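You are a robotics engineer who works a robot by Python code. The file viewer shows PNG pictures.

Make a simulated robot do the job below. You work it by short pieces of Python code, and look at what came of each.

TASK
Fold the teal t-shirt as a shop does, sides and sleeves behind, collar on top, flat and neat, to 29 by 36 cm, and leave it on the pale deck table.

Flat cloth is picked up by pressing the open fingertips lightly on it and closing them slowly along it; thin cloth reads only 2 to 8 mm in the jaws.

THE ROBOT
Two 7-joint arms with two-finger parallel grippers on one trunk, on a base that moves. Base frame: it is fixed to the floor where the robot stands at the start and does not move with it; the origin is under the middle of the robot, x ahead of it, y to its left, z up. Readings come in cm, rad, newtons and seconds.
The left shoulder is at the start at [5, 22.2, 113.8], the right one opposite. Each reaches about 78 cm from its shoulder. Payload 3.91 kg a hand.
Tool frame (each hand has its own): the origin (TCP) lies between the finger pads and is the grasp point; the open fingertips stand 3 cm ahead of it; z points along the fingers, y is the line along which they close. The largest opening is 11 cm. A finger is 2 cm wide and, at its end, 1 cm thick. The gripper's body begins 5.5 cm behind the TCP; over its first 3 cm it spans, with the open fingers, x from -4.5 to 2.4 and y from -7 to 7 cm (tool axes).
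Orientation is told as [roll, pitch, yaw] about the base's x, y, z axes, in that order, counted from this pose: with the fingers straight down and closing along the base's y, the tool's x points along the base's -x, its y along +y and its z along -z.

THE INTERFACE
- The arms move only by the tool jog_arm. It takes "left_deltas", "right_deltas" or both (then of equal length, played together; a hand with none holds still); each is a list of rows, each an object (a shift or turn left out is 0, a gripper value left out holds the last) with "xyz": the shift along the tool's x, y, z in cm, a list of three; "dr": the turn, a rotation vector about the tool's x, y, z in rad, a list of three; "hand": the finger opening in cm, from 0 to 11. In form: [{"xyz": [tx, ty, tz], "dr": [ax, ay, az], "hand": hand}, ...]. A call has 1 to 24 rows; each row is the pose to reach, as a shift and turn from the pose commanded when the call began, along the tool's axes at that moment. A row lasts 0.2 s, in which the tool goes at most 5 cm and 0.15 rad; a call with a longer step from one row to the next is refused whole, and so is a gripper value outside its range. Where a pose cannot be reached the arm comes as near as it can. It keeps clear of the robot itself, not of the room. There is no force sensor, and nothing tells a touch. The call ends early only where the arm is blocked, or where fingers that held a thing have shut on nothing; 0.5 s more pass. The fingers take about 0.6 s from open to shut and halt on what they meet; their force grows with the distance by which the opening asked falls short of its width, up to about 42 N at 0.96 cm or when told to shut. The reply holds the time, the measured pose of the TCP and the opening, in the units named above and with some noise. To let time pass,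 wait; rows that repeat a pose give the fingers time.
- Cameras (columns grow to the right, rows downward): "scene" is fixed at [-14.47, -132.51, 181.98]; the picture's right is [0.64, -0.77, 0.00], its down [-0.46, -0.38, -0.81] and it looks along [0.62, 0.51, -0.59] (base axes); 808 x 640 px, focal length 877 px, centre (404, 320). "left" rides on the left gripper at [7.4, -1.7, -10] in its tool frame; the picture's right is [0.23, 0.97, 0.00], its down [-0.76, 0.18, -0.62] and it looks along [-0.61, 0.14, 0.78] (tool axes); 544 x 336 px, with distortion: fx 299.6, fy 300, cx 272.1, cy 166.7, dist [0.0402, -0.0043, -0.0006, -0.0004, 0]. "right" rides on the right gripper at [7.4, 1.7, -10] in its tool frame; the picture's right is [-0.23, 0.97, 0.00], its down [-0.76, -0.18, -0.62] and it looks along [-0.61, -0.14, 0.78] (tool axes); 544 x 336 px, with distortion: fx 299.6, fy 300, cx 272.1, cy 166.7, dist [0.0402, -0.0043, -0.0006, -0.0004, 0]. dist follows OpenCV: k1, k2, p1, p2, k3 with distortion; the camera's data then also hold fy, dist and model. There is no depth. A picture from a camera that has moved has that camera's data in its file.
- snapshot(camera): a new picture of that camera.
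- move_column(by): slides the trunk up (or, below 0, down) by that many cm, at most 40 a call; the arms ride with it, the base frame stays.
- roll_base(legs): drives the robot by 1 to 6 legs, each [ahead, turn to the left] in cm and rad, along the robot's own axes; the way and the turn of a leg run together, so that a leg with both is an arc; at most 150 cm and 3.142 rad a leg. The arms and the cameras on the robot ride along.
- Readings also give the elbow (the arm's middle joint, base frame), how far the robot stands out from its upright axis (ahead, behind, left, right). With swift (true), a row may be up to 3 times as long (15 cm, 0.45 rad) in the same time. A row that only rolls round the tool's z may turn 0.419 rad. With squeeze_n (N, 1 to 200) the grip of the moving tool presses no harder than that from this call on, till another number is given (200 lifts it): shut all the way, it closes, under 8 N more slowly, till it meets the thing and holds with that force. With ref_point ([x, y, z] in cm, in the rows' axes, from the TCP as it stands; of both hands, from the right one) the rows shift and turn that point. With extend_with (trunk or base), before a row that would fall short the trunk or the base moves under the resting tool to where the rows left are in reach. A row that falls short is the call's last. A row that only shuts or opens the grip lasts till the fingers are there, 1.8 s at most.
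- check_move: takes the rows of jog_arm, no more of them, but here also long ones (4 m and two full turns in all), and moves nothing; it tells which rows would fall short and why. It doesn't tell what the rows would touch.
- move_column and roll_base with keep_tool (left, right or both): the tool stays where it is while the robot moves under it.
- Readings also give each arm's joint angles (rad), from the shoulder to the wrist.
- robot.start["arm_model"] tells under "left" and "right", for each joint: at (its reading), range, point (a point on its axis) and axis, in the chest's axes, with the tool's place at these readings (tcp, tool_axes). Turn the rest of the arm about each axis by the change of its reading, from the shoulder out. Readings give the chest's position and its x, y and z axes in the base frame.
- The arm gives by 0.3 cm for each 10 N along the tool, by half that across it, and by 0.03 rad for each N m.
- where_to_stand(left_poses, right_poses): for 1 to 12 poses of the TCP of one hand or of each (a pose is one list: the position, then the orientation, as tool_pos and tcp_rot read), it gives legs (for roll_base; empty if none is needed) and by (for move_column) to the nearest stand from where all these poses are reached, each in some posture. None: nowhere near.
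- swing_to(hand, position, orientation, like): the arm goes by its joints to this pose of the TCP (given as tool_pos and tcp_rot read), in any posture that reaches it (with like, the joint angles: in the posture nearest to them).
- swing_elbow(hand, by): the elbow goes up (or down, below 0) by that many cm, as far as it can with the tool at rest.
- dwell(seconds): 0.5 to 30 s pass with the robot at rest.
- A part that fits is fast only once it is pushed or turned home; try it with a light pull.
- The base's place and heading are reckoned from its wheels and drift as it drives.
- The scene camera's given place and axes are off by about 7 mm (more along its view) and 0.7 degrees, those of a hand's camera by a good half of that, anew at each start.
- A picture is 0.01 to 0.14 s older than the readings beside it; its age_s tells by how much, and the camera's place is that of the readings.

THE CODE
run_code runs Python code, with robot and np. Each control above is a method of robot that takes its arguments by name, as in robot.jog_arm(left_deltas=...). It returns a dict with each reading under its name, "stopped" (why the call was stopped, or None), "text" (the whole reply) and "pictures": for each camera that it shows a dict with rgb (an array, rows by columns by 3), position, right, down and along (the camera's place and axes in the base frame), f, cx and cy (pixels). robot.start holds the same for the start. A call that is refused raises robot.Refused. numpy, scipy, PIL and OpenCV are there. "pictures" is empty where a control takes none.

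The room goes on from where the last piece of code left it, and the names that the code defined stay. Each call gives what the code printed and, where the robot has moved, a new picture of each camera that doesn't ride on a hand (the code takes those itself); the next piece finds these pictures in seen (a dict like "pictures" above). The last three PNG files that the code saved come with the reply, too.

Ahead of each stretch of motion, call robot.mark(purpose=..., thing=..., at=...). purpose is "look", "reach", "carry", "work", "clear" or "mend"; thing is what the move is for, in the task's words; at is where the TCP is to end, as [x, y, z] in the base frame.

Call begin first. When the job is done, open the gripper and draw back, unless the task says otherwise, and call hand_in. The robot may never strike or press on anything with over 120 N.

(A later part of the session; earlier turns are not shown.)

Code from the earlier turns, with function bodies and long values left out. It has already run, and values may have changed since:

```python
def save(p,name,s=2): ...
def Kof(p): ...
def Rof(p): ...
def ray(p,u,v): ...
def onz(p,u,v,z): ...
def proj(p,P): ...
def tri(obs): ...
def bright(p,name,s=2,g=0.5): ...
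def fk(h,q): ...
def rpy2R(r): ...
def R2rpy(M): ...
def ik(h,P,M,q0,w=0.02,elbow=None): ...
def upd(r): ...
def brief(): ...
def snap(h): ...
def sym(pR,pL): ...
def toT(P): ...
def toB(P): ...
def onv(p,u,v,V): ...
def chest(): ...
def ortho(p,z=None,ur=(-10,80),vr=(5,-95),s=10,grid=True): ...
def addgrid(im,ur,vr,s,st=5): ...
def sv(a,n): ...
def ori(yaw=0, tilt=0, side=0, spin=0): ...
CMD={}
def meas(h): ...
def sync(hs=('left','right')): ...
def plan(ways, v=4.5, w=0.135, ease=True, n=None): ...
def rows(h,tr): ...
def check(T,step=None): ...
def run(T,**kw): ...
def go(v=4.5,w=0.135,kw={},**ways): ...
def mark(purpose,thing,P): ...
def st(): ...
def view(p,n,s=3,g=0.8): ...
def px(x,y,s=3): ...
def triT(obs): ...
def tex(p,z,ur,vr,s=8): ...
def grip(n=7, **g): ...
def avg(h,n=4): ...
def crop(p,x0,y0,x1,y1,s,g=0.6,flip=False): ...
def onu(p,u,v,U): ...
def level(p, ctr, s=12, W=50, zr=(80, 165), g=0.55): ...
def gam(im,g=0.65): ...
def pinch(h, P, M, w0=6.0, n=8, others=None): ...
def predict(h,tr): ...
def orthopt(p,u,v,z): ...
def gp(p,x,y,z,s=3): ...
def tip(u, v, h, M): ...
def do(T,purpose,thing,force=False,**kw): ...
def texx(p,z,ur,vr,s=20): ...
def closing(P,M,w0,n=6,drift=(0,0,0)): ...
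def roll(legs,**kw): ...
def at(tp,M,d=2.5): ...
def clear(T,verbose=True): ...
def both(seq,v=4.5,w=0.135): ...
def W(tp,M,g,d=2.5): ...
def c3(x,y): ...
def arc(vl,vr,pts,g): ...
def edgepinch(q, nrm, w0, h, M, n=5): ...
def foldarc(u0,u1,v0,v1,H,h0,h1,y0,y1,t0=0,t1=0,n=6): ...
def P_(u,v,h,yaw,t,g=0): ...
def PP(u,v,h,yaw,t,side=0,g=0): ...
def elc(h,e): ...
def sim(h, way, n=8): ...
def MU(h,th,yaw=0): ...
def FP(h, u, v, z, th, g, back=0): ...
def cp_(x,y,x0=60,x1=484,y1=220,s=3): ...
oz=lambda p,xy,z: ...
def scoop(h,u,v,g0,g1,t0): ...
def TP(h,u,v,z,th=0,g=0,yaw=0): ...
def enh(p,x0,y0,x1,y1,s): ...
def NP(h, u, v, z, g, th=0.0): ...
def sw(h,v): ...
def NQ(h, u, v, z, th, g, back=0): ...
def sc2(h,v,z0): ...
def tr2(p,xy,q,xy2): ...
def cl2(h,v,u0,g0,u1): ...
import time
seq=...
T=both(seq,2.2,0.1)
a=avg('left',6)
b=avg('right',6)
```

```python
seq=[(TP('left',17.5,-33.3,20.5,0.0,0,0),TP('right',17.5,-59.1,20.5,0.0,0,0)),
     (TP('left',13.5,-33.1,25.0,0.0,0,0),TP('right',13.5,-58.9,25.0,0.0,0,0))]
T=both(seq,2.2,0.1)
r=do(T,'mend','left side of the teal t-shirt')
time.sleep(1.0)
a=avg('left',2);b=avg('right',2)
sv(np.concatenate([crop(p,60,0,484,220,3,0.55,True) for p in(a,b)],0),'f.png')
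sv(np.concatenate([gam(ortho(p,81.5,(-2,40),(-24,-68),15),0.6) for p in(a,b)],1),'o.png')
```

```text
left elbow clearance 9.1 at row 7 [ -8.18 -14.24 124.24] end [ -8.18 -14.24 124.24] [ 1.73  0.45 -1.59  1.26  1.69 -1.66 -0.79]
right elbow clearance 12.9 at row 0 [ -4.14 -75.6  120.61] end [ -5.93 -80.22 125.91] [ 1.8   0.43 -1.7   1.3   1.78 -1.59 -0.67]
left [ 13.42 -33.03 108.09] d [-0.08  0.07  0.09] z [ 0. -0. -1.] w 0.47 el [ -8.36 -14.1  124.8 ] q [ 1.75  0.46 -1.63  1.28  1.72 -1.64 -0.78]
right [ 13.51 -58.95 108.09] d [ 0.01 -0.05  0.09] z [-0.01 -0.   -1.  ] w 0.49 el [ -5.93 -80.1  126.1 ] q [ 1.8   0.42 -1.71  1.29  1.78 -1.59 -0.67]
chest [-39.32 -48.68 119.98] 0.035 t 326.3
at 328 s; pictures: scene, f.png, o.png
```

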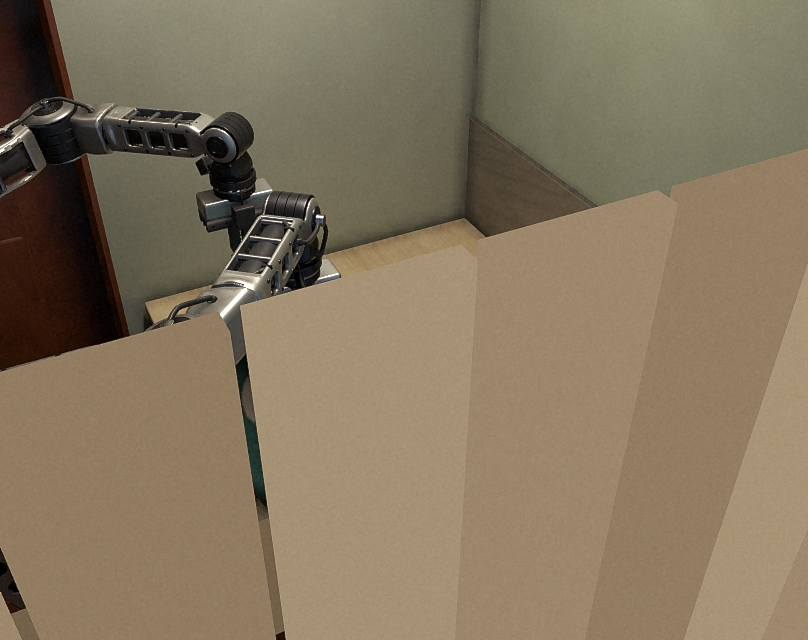

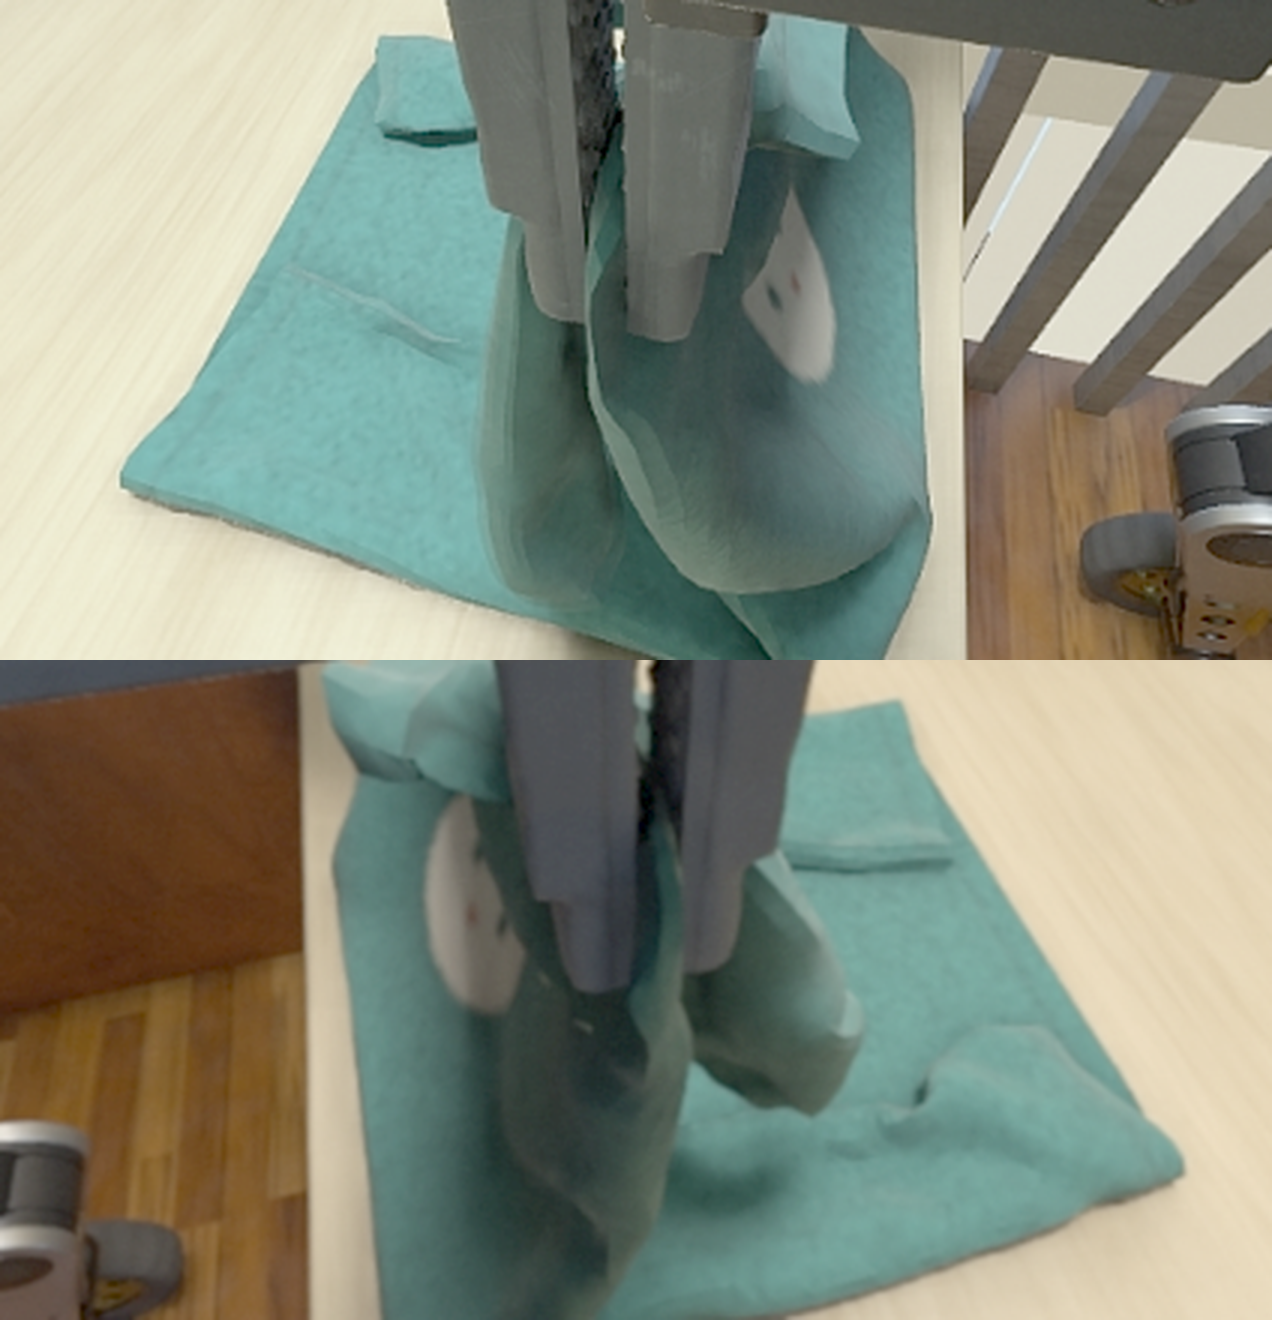

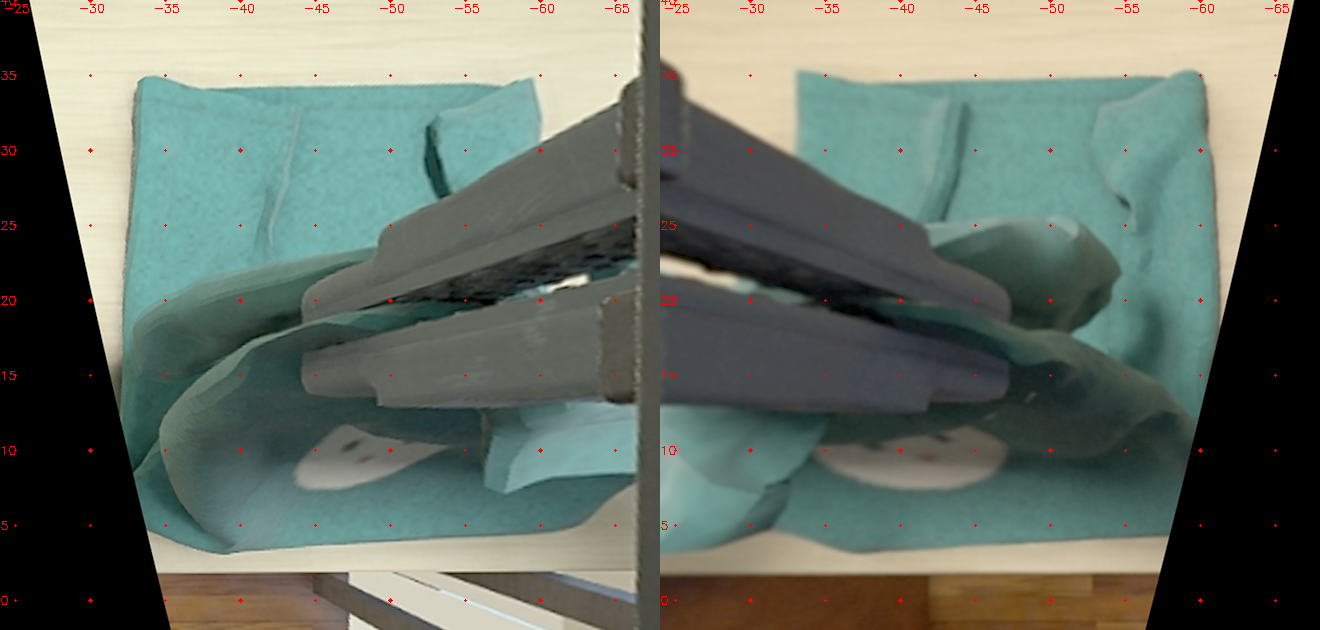

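```python
seq=[(TP('left',9.5,-33.3,30.5,0.0,0,0),TP('right',9.5,-59.1,29.5,0.0,0,0)),
     (TP('left',4,-33.6,34.0,0.0,0,0),TP('right',4,-59.3,33,0.0,0,0))]
T=both(seq,2.6,0.1)
r=do(T,'mend','left side of the teal t-shirt')
time.sleep(1.5)
a=avg('left',2);b=avg('right',2)
sv(np.concatenate([crop(p,60,0,484,220,3,0.55,True) for p in(a,b)],0),'f.png')
sv(np.concatenate([gam(ortho(p,81,(-2,40),(-24,-68),15),0.6) for p in(a,b)],1),'o.png')
```

```text
left elbow clearance 6.6 at row 6 [-11.62 -10.32 129.11] end [-11.62 -10.32 129.11] [ 1.93  0.6  -1.53  1.64  1.89 -1.79 -0.52]
right elbow clearance 16.2 at row 0 [ -6.13 -80.53 126.44] end [ -9.19 -84.54 130.25] [ 1.98  0.58 -1.61  1.68  1.93 -1.71 -0.42]
left [  3.91 -33.48 117.05] d [-0.09  0.12  0.05] z [ 0. -0. -1.] w 0.47 el [-11.72 -10.14 129.  ] q [ 1.93  0.61 -1.52  1.65  1.89 -1.8  -0.52]
right [  4.03 -59.29 116.07] d [0.03 0.01 0.07] z [-0.01 -0.   -1.  ] w 0.49 el [ -9.34 -84.41 130.6 ] q [ 2.    0.57 -1.64  1.67  1.95 -1.71 -0.42]
chest [-39.32 -48.68 119.86] 0.035 t 329.7
at 331 s; pictures: scene, f.png, o.png
```

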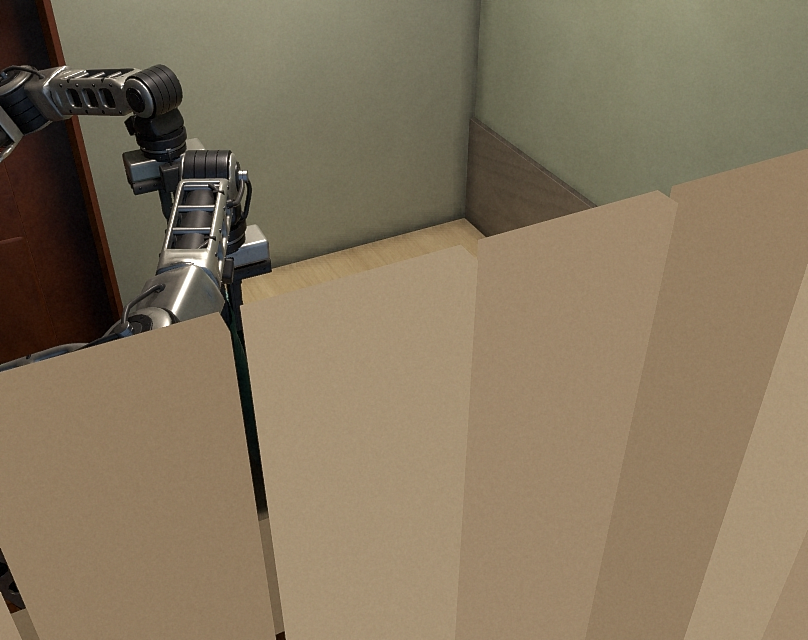

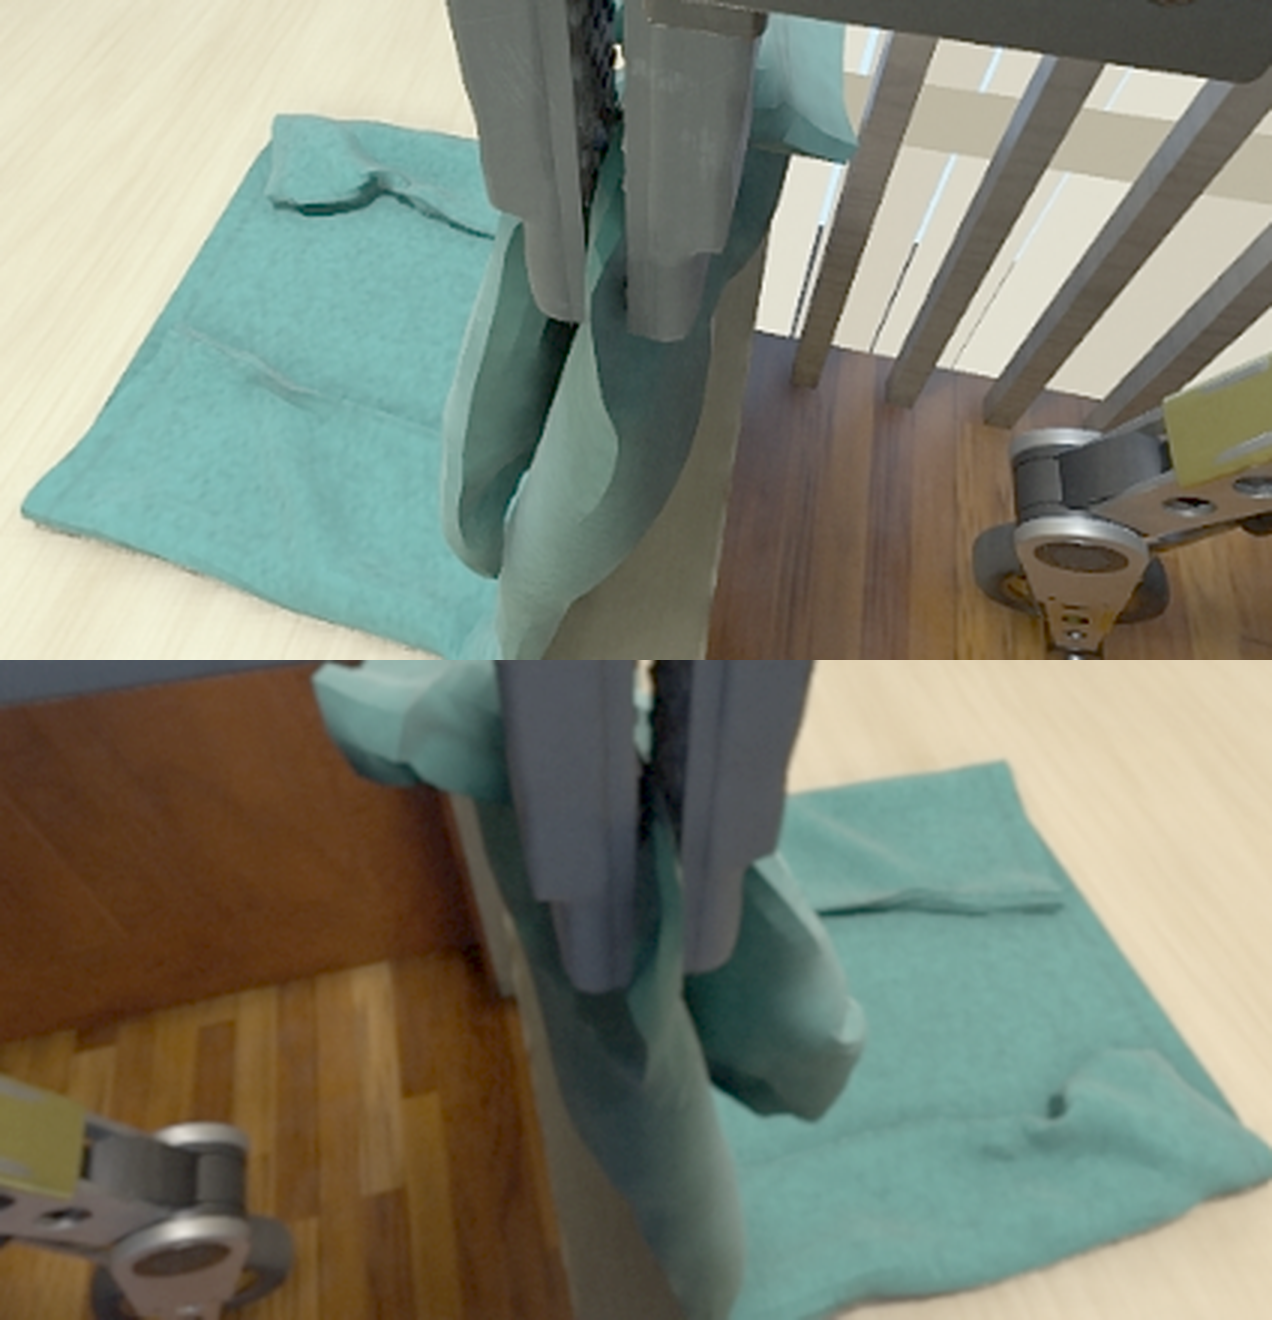

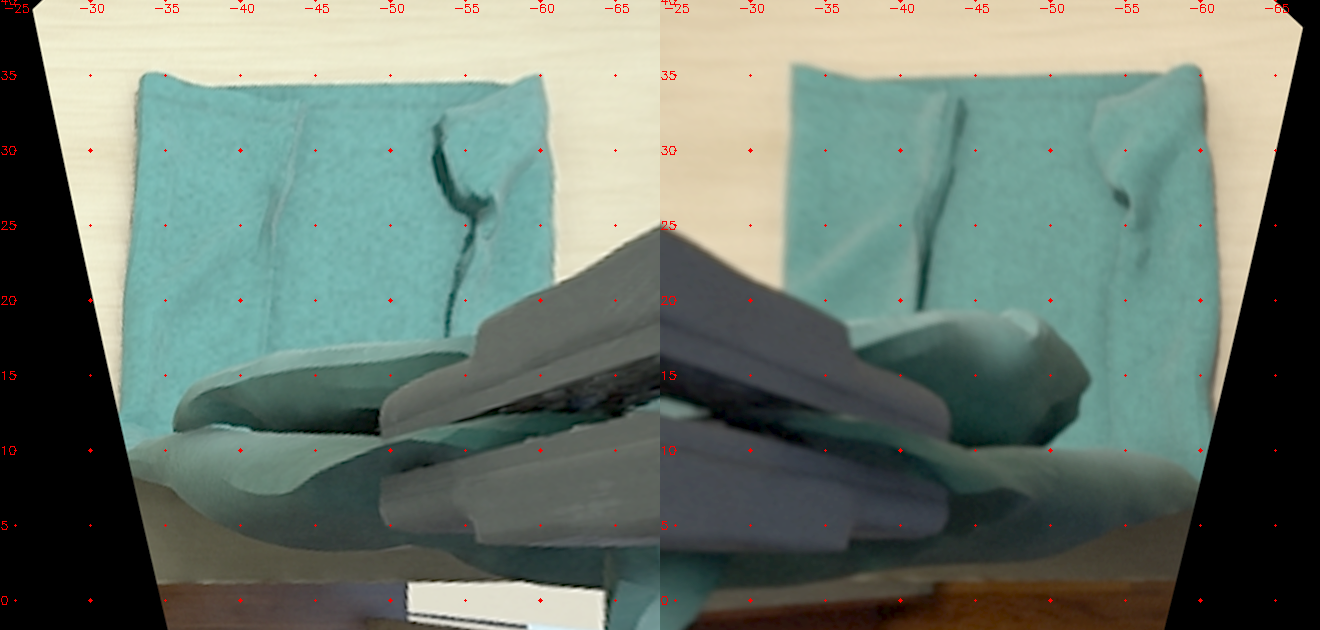

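```python
def LR(x,hl,hr,dv,yaw=0,th=0,sp=25.7,xr=None): 
    c=-46.65+dv
    return (TP('left',x,c+sp/2,hl,th,0,-yaw),TP('right',x if xr is None else xr,c-sp/2,hr,th,0,yaw*0.3))
seq=[LR(9,32.4,31.3,0.0,0.05),LR(13,28.4,27.3,-0.9,0.12),LR(16.5,24,23.2,-1.6,0.15),LR(19.9,19.7,19.3,-1.2,0.1)]
T=both(seq,4.0,0.12)
r=do(T,'work','fold the collar end of the teal t-shirt over')
a=avg('left',2);b=avg('right',2)
sv(np.concatenate([crop(p,0,0,544,240,2,0.55,True) for p in(a,b)],0),'f.png')
sv(np.concatenate([gam(ortho(p,81.5,(-2,40),(-24,-68),15),0.6) for p in(a,b)],1),'o.png')
```

```text
left elbow clearance 7.0 at row 0 [-11.06 -11.06 128.78] end [ -5.69 -21.63 121.64] [ 1.64  0.19 -1.66  0.78  1.67 -1.57 -1.12]
right elbow clearance 14.3 at row 7 [ -4.37 -76.28 122.66] end [ -4.37 -76.28 122.66] [ 1.68  0.29 -1.76  0.91  1.75 -1.51 -0.96]
left [ 19.84 -34.94 102.8 ] d [-0.06  0.06  0.1 ] z [-0. -0. -1.] w 0.47 el [ -5.75 -21.48 121.5 ] q [ 1.63  0.19 -1.63  0.78  1.65 -1.57 -1.12]
right [ 19.86 -60.77 102.32] d [-0.04 -0.07  0.02] z [ 0.   -0.01 -1.  ] w 0.49 el [ -4.37 -76.3  122.6 ] q [ 1.67  0.29 -1.75  0.91  1.74 -1.52 -0.95]
chest [-39.34 -48.67 119.95] 0.035 t 333.6
at 335 s; pictures: scene, f.png, o.png
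```

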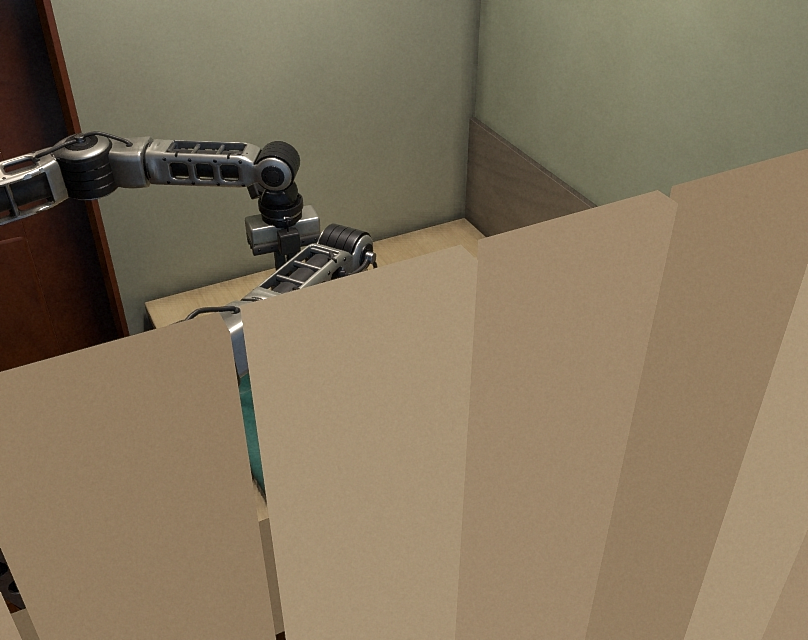

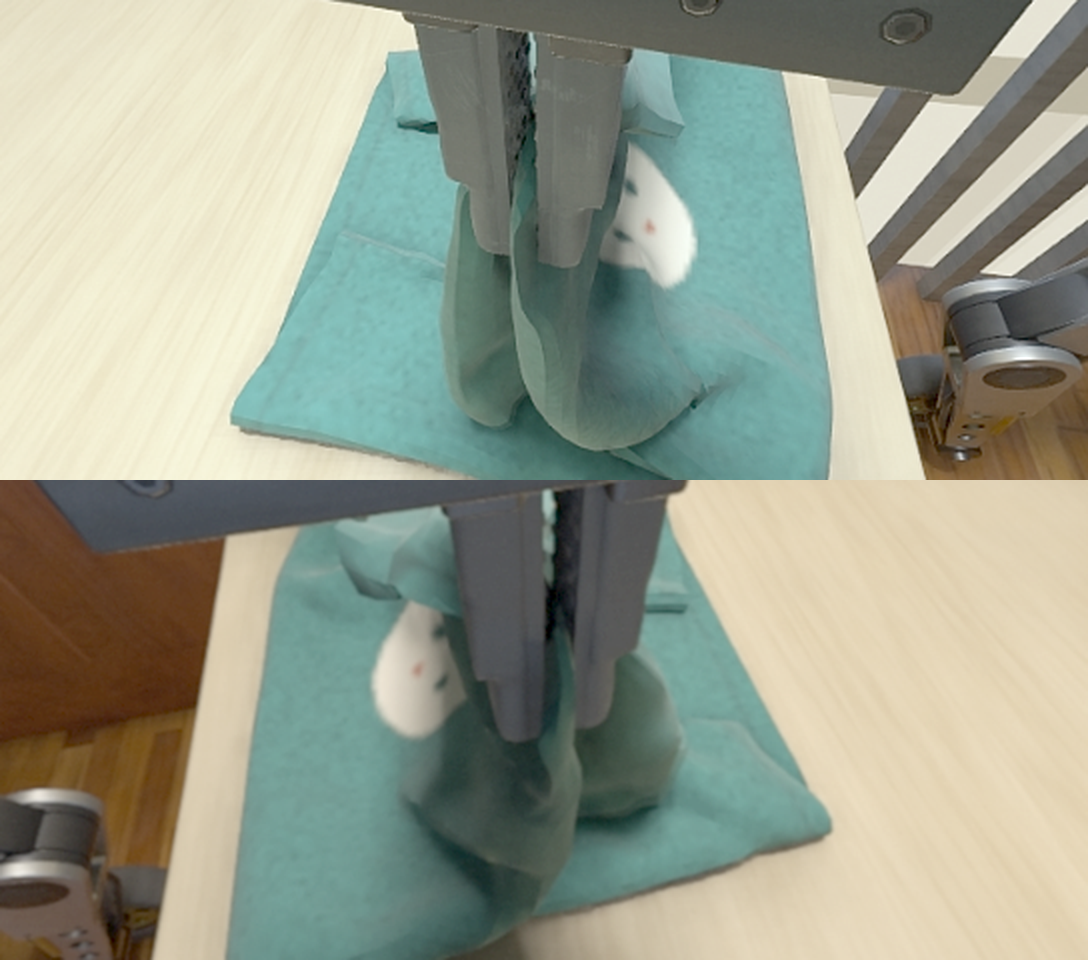

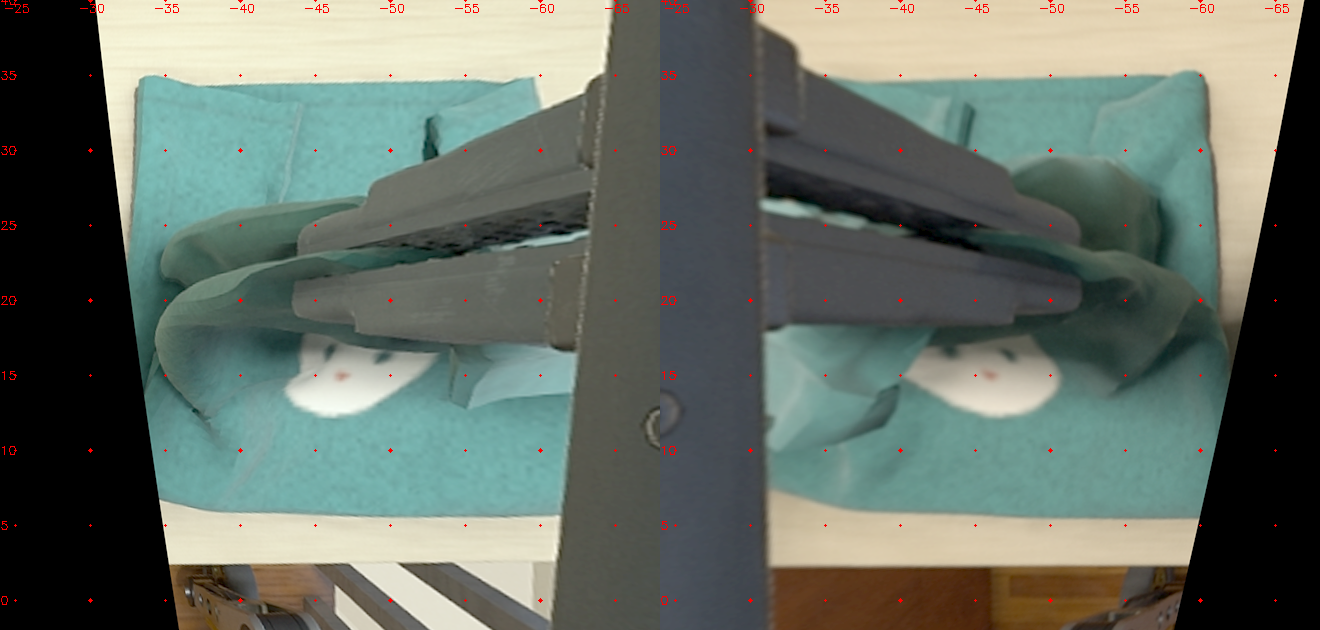

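```python
a=avg('left',6);b=avg('right',6)
sv(crop(a,100,0,350,170,5,0.7,True),'l.png'); sv(crop(b,180,0,450,190,5,0.6,True),'r.png')
```

```text
at 335 s; pictures: l.png, r.png
```

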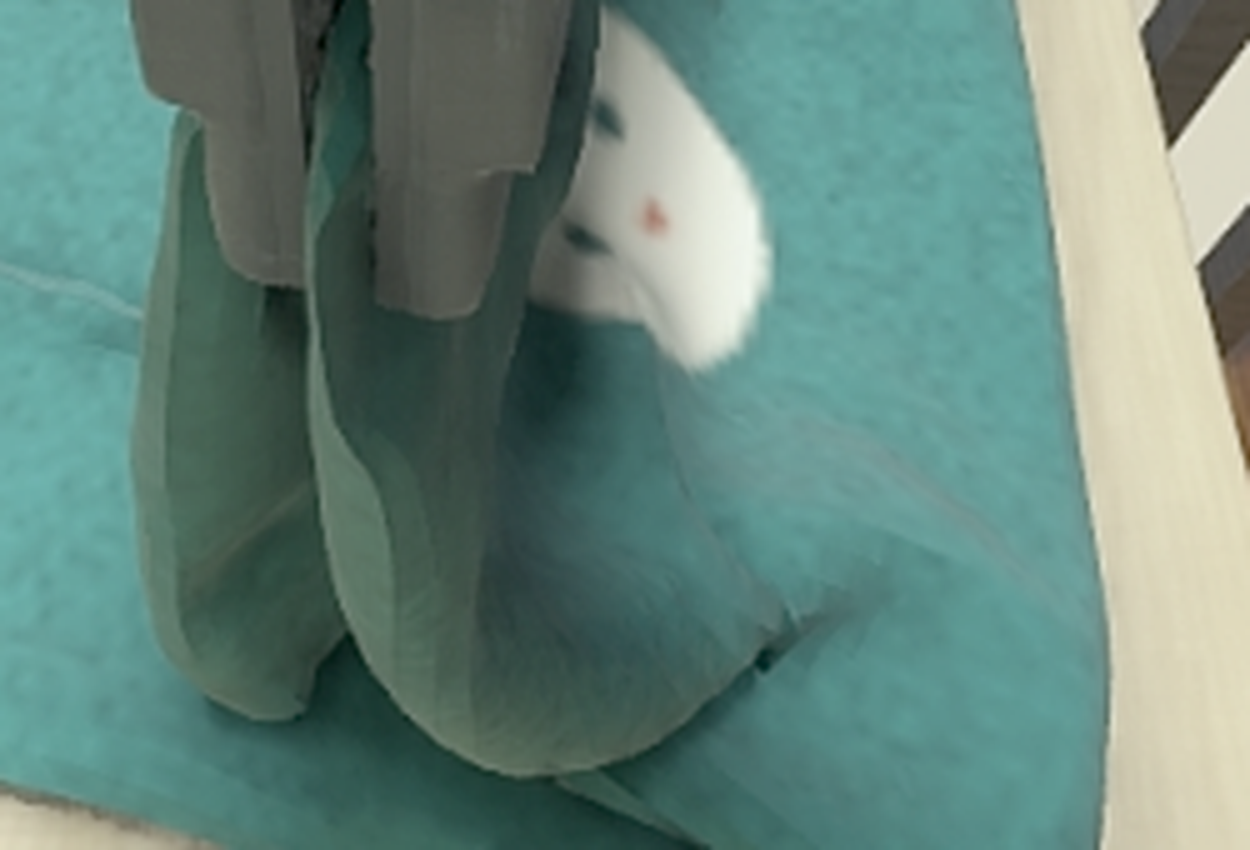

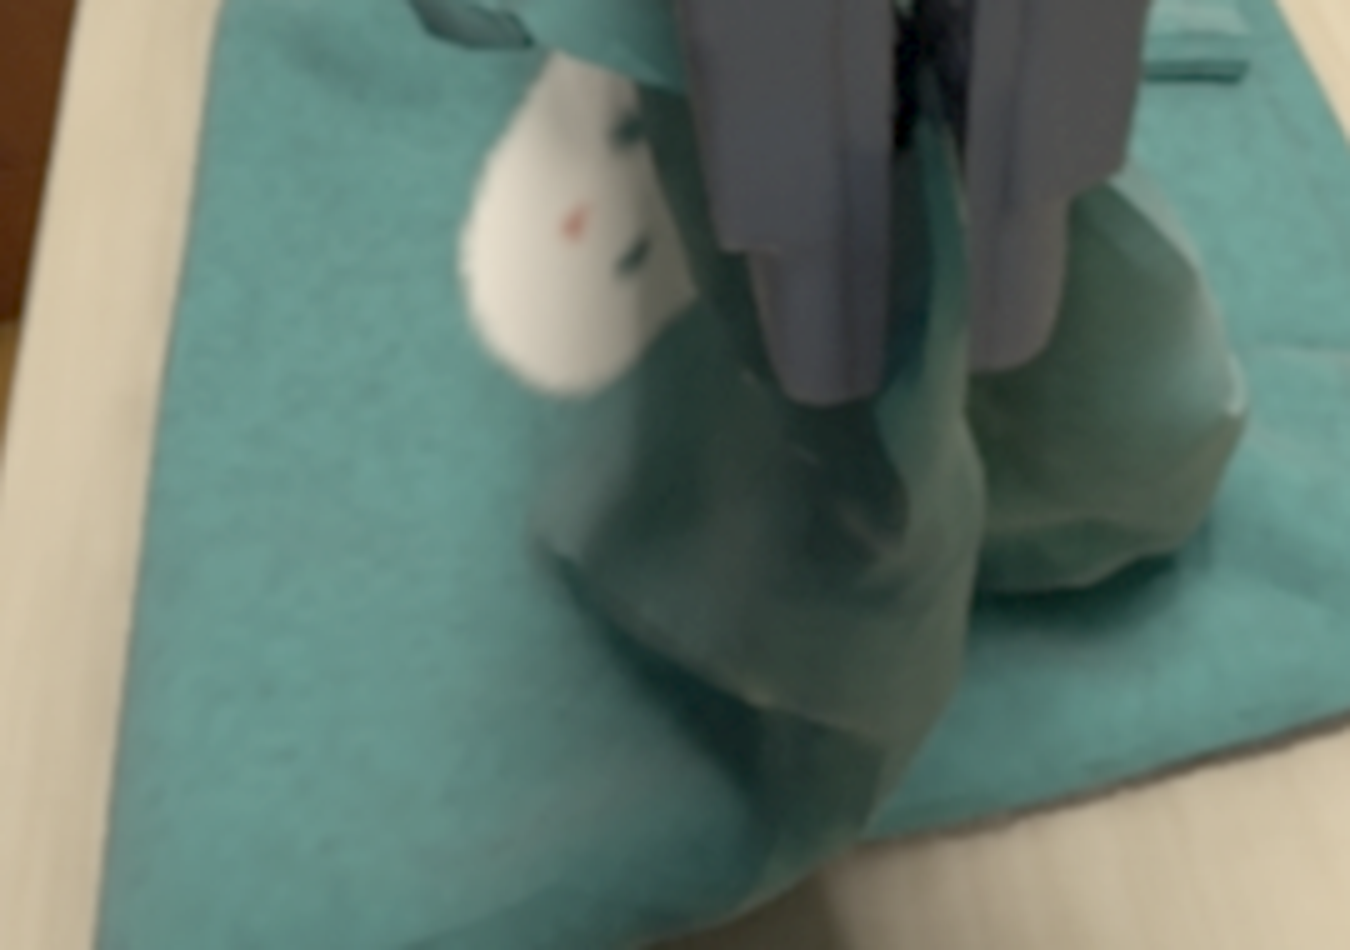

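```python
for h in('left','right'):
    P0,M0,_=CMD[h]; P1=P0+[4.3,0.15,0]
    v=-33.8 if h=='left' else -59.5
    way=[(-35,120,P1,M0),(-20,120,P1,M0),(-14.3,120,P1,M0),(-14.3,114,P1,M0),(-14.3,114,*TP(h,30,v,12,-0.25)[:2]),(-14.3,114,*TP(h,36,v,3,-0.5)[:2])]
    sim(h,way)
```

```text
left -35 120 [ 24.2  -34.85 102.7 ] clr 15.9 err 0.00 [ -1.36 -21.44 121.51] [ 1.63  0.19 -1.64  0.78  1.65 -1.57 -1.12]
left -20 120 [ 24.2  -34.85 102.7 ] clr 4.5 err 0.00 [  9.54  -9.99 122.29] [ 1.66  0.58 -1.64  1.73  1.65 -1.55 -0.56]
left -14.3 120 [ 24.2  -34.85 102.7 ] clr 2.4 err 0.00 [ 13.94  -7.88 122.46] [ 1.68  0.66 -1.63  1.97  1.65 -1.54 -0.39]
left -14.3 114 [ 24.2  -34.85 102.7 ] clr 2.4 err 0.00 [ 13.65  -8.09 119.22] [ 1.78  0.65 -1.56  1.94  1.78 -1.64 -0.41]
left -14.3 114 [ 30.74 -33.8   94.91] clr 2.9 err 0.00 [ 16.57 -12.01 114.82] [ 1.61  0.5  -1.65  1.46  1.81 -1.67 -0.64]
left -14.3 114 [ 37.44 -33.8   85.63] clr 7.4 err 0.02 [ 19.18 -26.83 108.39] [ 1.39 -0.02 -1.72  0.33  1.81 -1.83 -1.25]
right -35 120 [ 24.2  -60.55 102.3 ] clr 14.3 err 0.00 [ -0.05 -76.17 122.59] [ 1.67  0.29 -1.75  0.91  1.74 -1.51 -0.96]
right -20 120 [ 24.2  -60.55 102.3 ] clr 13.1 err 0.00 [ 10.67 -85.88 124.25] [ 1.76  0.66 -1.77  1.8   1.7  -1.46 -0.45]
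right -14.3 120 [ 24.2  -60.55 102.3 ] clr 13.3 err 0.00 [ 14.91 -87.7  124.52] [ 1.78  0.74 -1.77  2.04  1.69 -1.45 -0.29]
right -14.3 114 [ 24.2  -60.55 102.3 ] clr 10.1 err 0.00 [ 14.28 -87.67 121.12] [ 1.89  0.74 -1.69  2.01  1.83 -1.56 -0.31]
right -14.3 114 [ 30.74 -59.5   94.91] clr 6.3 err 0.00 [ 18.33 -82.51 116.69] [ 1.69  0.54 -1.76  1.52  1.89 -1.58 -0.58]
right -14.3 114 [ 37.44 -59.5   85.63] clr 5.5 err 0.01 [ 20.92 -70.79 109.34] [ 1.43  0.13 -1.8   0.58  1.93 -1.76 -1.09]
at 335 s; pictures: none, as the robot has not moved
```

```python
mark('work','fold the collar end of the teal t-shirt over',CMD['right'][0])
r=roll([[14,0]],keep_tool='both')
CMD['left'][2]=CMD['right'][2]=0
seq=[LR(24,19.2,18.8,-0.7,0.05,-0.05),LR(28.3,14.3,14.2,-0.1,0.0,-0.18)]
T=both(seq,2.5,0.12)
r=do(T,'work','fold the collar end of the teal t-shirt over')
a=avg('left',2);b=avg('right',2)
sv(np.concatenate([crop(p,0,0,544,240,2,0.6,True) for p in(a,b)],0),'f.png')
sv(np.concatenate([gam(ortho(p,81.5,(-2,40),(-24,-68),15),0.6) for p in(a,b)],1),'o.png')
```

```text
left [ 19.86 -35.01 102.79] d [0. 0. 0.] z [ 0. -0. -1.] w 0.47 el [  4.33 -10.59 122.7 ] q [ 1.68  0.57 -1.66  1.69  1.66 -1.53 -0.59]
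right [ 19.92 -60.88 102.31] d [0. 0. 0.] z [-0. -0. -1.] w 0.49 el [  5.69 -85.77 124.1 ] q [ 1.75  0.64 -1.76  1.75  1.7  -1.47 -0.48]
chest [-25.33 -48.29 120.05] 0.039 t 339.1
left elbow clearance 5.7 at row 0 [  4.7  -11.18 122.64] end [  7.84 -18.79 119.05] [ 1.54  0.27 -1.68  0.93  1.73 -1.61 -0.95]
right elbow clearance 11.7 at row 5 [  9.54 -76.94 120.02] end [  9.54 -76.94 120.02] [ 1.58  0.32 -1.76  1.02  1.8  -1.55 -0.86]
left [ 28.82 -33.92  97.3 ] d [-0.02 -0.02  0.05] z [-0.18 -0.   -0.98] w 0.47 el [  7.81 -18.67 118.8 ] q [ 1.54  0.28 -1.66  0.94  1.71 -1.61 -0.94]
right [ 28.81 -59.6   97.16] d [-0.03  0.    0.01] z [-0.18  0.   -0.98] w 0.49 el [  9.52 -77.08 119.7 ] q [ 1.57  0.33 -1.74  1.02  1.78 -1.56 -0.86]
chest [-25.33 -48.28 120.05] 0.039 t 341.8
at 342 s; pictures: scene, f.png, o.png
```

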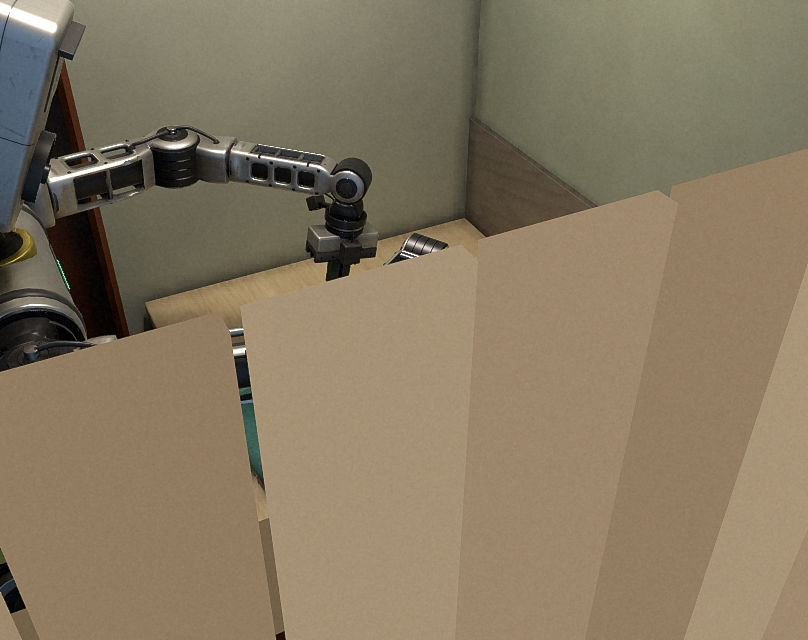

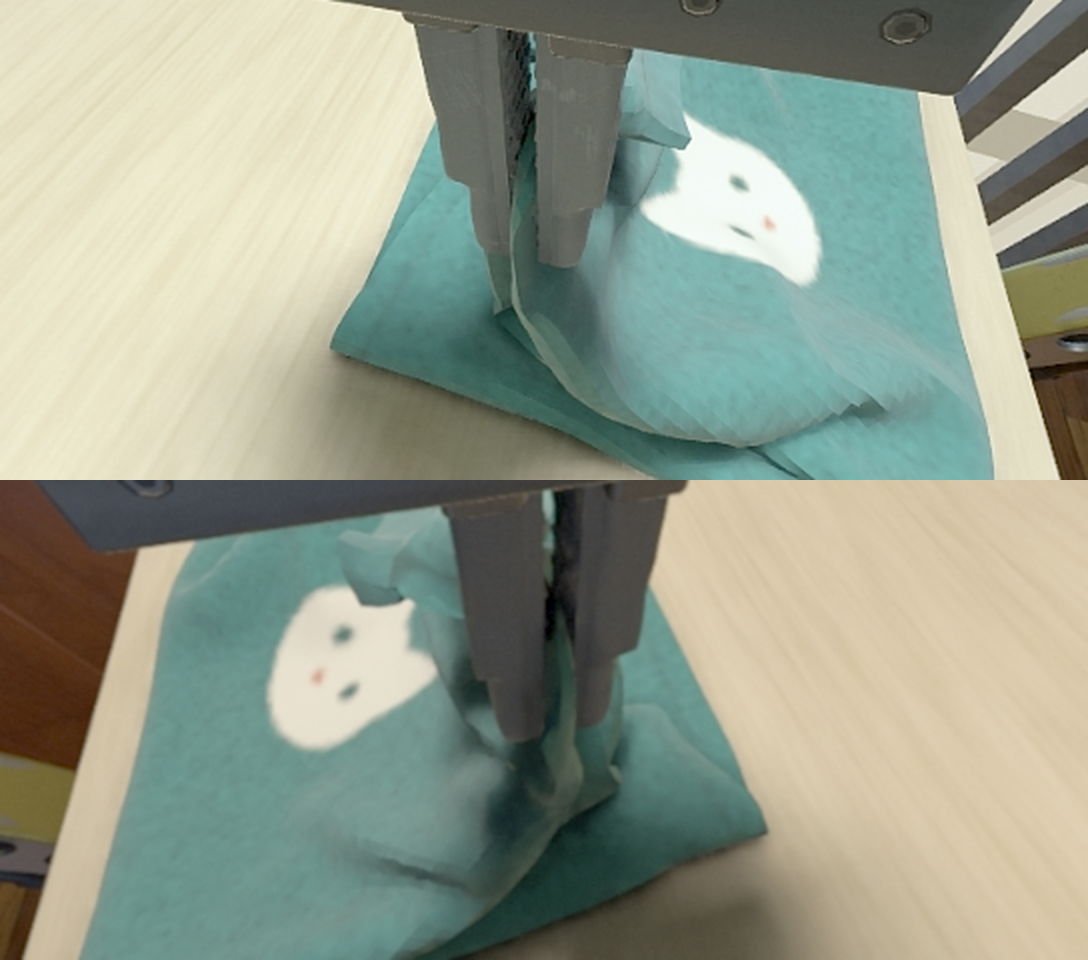

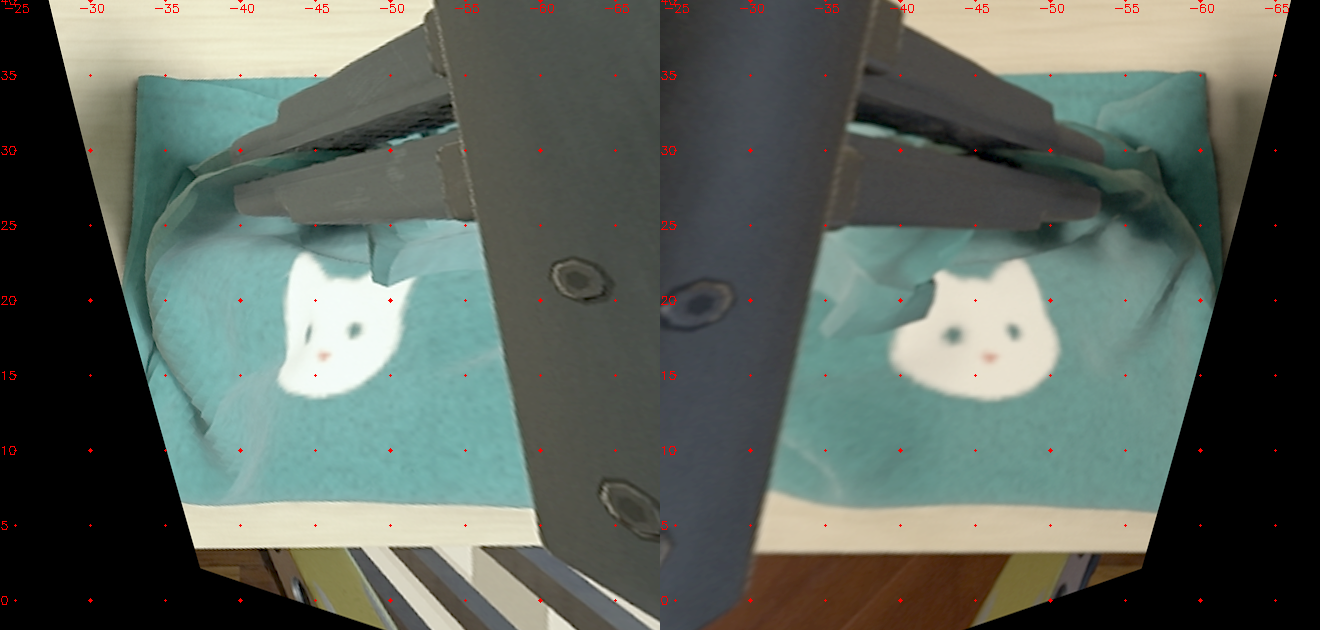

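```python
mark('work','fold the collar end of the teal t-shirt over',CMD['right'][0])
r=roll([[11.4,0]],keep_tool='both')
upd(robot.move_column(by=-7,keep_tool='both')); sync(); st()
CMD['left'][2]=CMD['right'][2]=0
seq=[LR(32,10,10,0.0,0.0,-0.33),LR(35,5.6,5.6,0.0,0.0,-0.48)]
T=both(seq,2.2,0.1)
print(check(T)); clear(T)
```

```text
left [ 28.8  -33.91  97.3 ] d [0. 0. 0.] z [-0.18 -0.   -0.98] w 0.47 el [ 15.97 -10.31 119.6 ] q [ 1.58  0.57 -1.7   1.64  1.72 -1.54 -0.55]
right [ 28.78 -59.69  97.19] d [0. 0. 0.] z [-0.18  0.   -0.98] w 0.49 el [ 17.91 -84.34 121.  ] q [ 1.64  0.6  -1.79  1.69  1.77 -1.46 -0.48]
chest [-13.99 -47.93 119.67] 0.028 t 345.4
left [ 28.82 -33.91  97.39] d [0. 0. 0.] z [-0.18 -0.   -0.98] w 0.47 el [ 15.71 -10.22 115.8 ] q [ 1.7   0.57 -1.63  1.64  1.83 -1.66 -0.53]
right [ 28.84 -59.67  97.28] d [0. 0. 0.] z [-0.18  0.   -0.98] w 0.49 el [ 17.41 -84.46 117.3 ] q [ 1.77  0.61 -1.72  1.69  1.89 -1.59 -0.47]
chest [-13.96 -47.93 112.62] 0.028 t 347.3
every row is in reach
left elbow clearance 5.2 at row 0 [ 16.02 -10.75 115.4 ] end [ 19.63 -21.13 109.74] [ 1.48  0.18 -1.7   0.74  1.87 -1.82 -1.03]
right elbow clearance 5.0 at row 3 [ 19.91 -79.85 113.85] end [ 21.19 -74.62 110.64] [ 1.52  0.26 -1.78  0.86  1.96 -1.76 -0.94]
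at 347 s; pictures: scene
```

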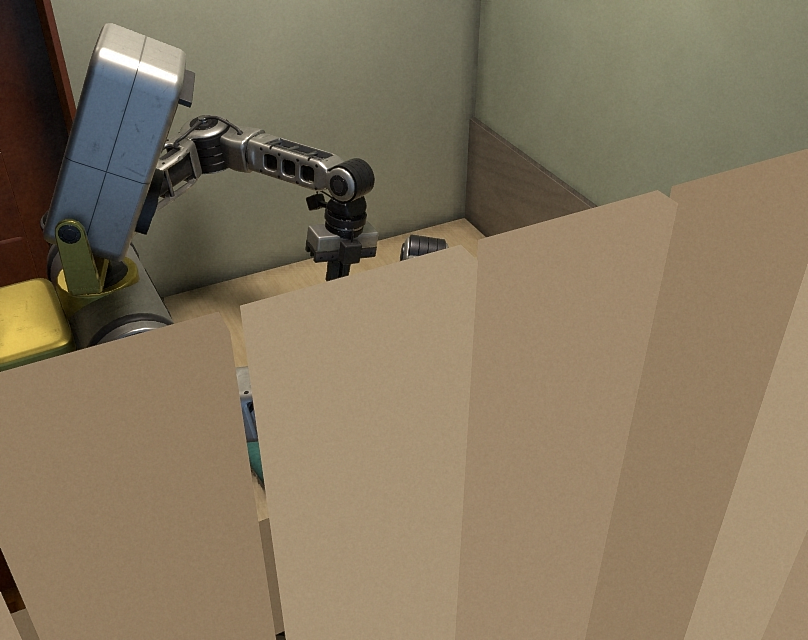

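```python
r=do(T,'work','fold the collar end of the teal t-shirt over')
a=avg('left',3);b=avg('right',3)
sv(np.concatenate([crop(p,0,0,544,260,2,0.65,True) for p in(a,b)],0),'f.png')
sv(np.concatenate([gam(ortho(p,82,(-2,44),(-24,-68),15),0.6) for p in(a,b)],1),'o.png')
```

```text
left elbow clearance 5.2 at row 0 [ 16.02 -10.75 115.4 ] end [ 19.63 -21.13 109.74] [ 1.48  0.18 -1.7   0.74  1.87 -1.82 -1.03]
right elbow clearance 5.0 at row 3 [ 19.91 -79.85 113.85] end [ 21.19 -74.62 110.64] [ 1.52  0.26 -1.78  0.86  1.96 -1.76 -0.94]
left [ 36.34 -33.88  88.12] d [-0.05 -0.08 -0.14] z [-0.46  0.01 -0.89] w 0.47 el [ 19.59 -21.08 109.5 ] q [ 1.47  0.18 -1.68  0.75  1.84 -1.82 -1.02]
right [ 36.28 -59.48  88.13] d [-0.11  0.02 -0.13] z [-0.46 -0.   -0.89] w 0.49 el [ 21.19 -74.7  110.3 ] q [ 1.5   0.26 -1.75  0.86  1.94 -1.77 -0.93]
chest [-13.97 -47.93 112.63] 0.028 t 349.2
at 349 s; pictures: scene, f.png, o.png
```

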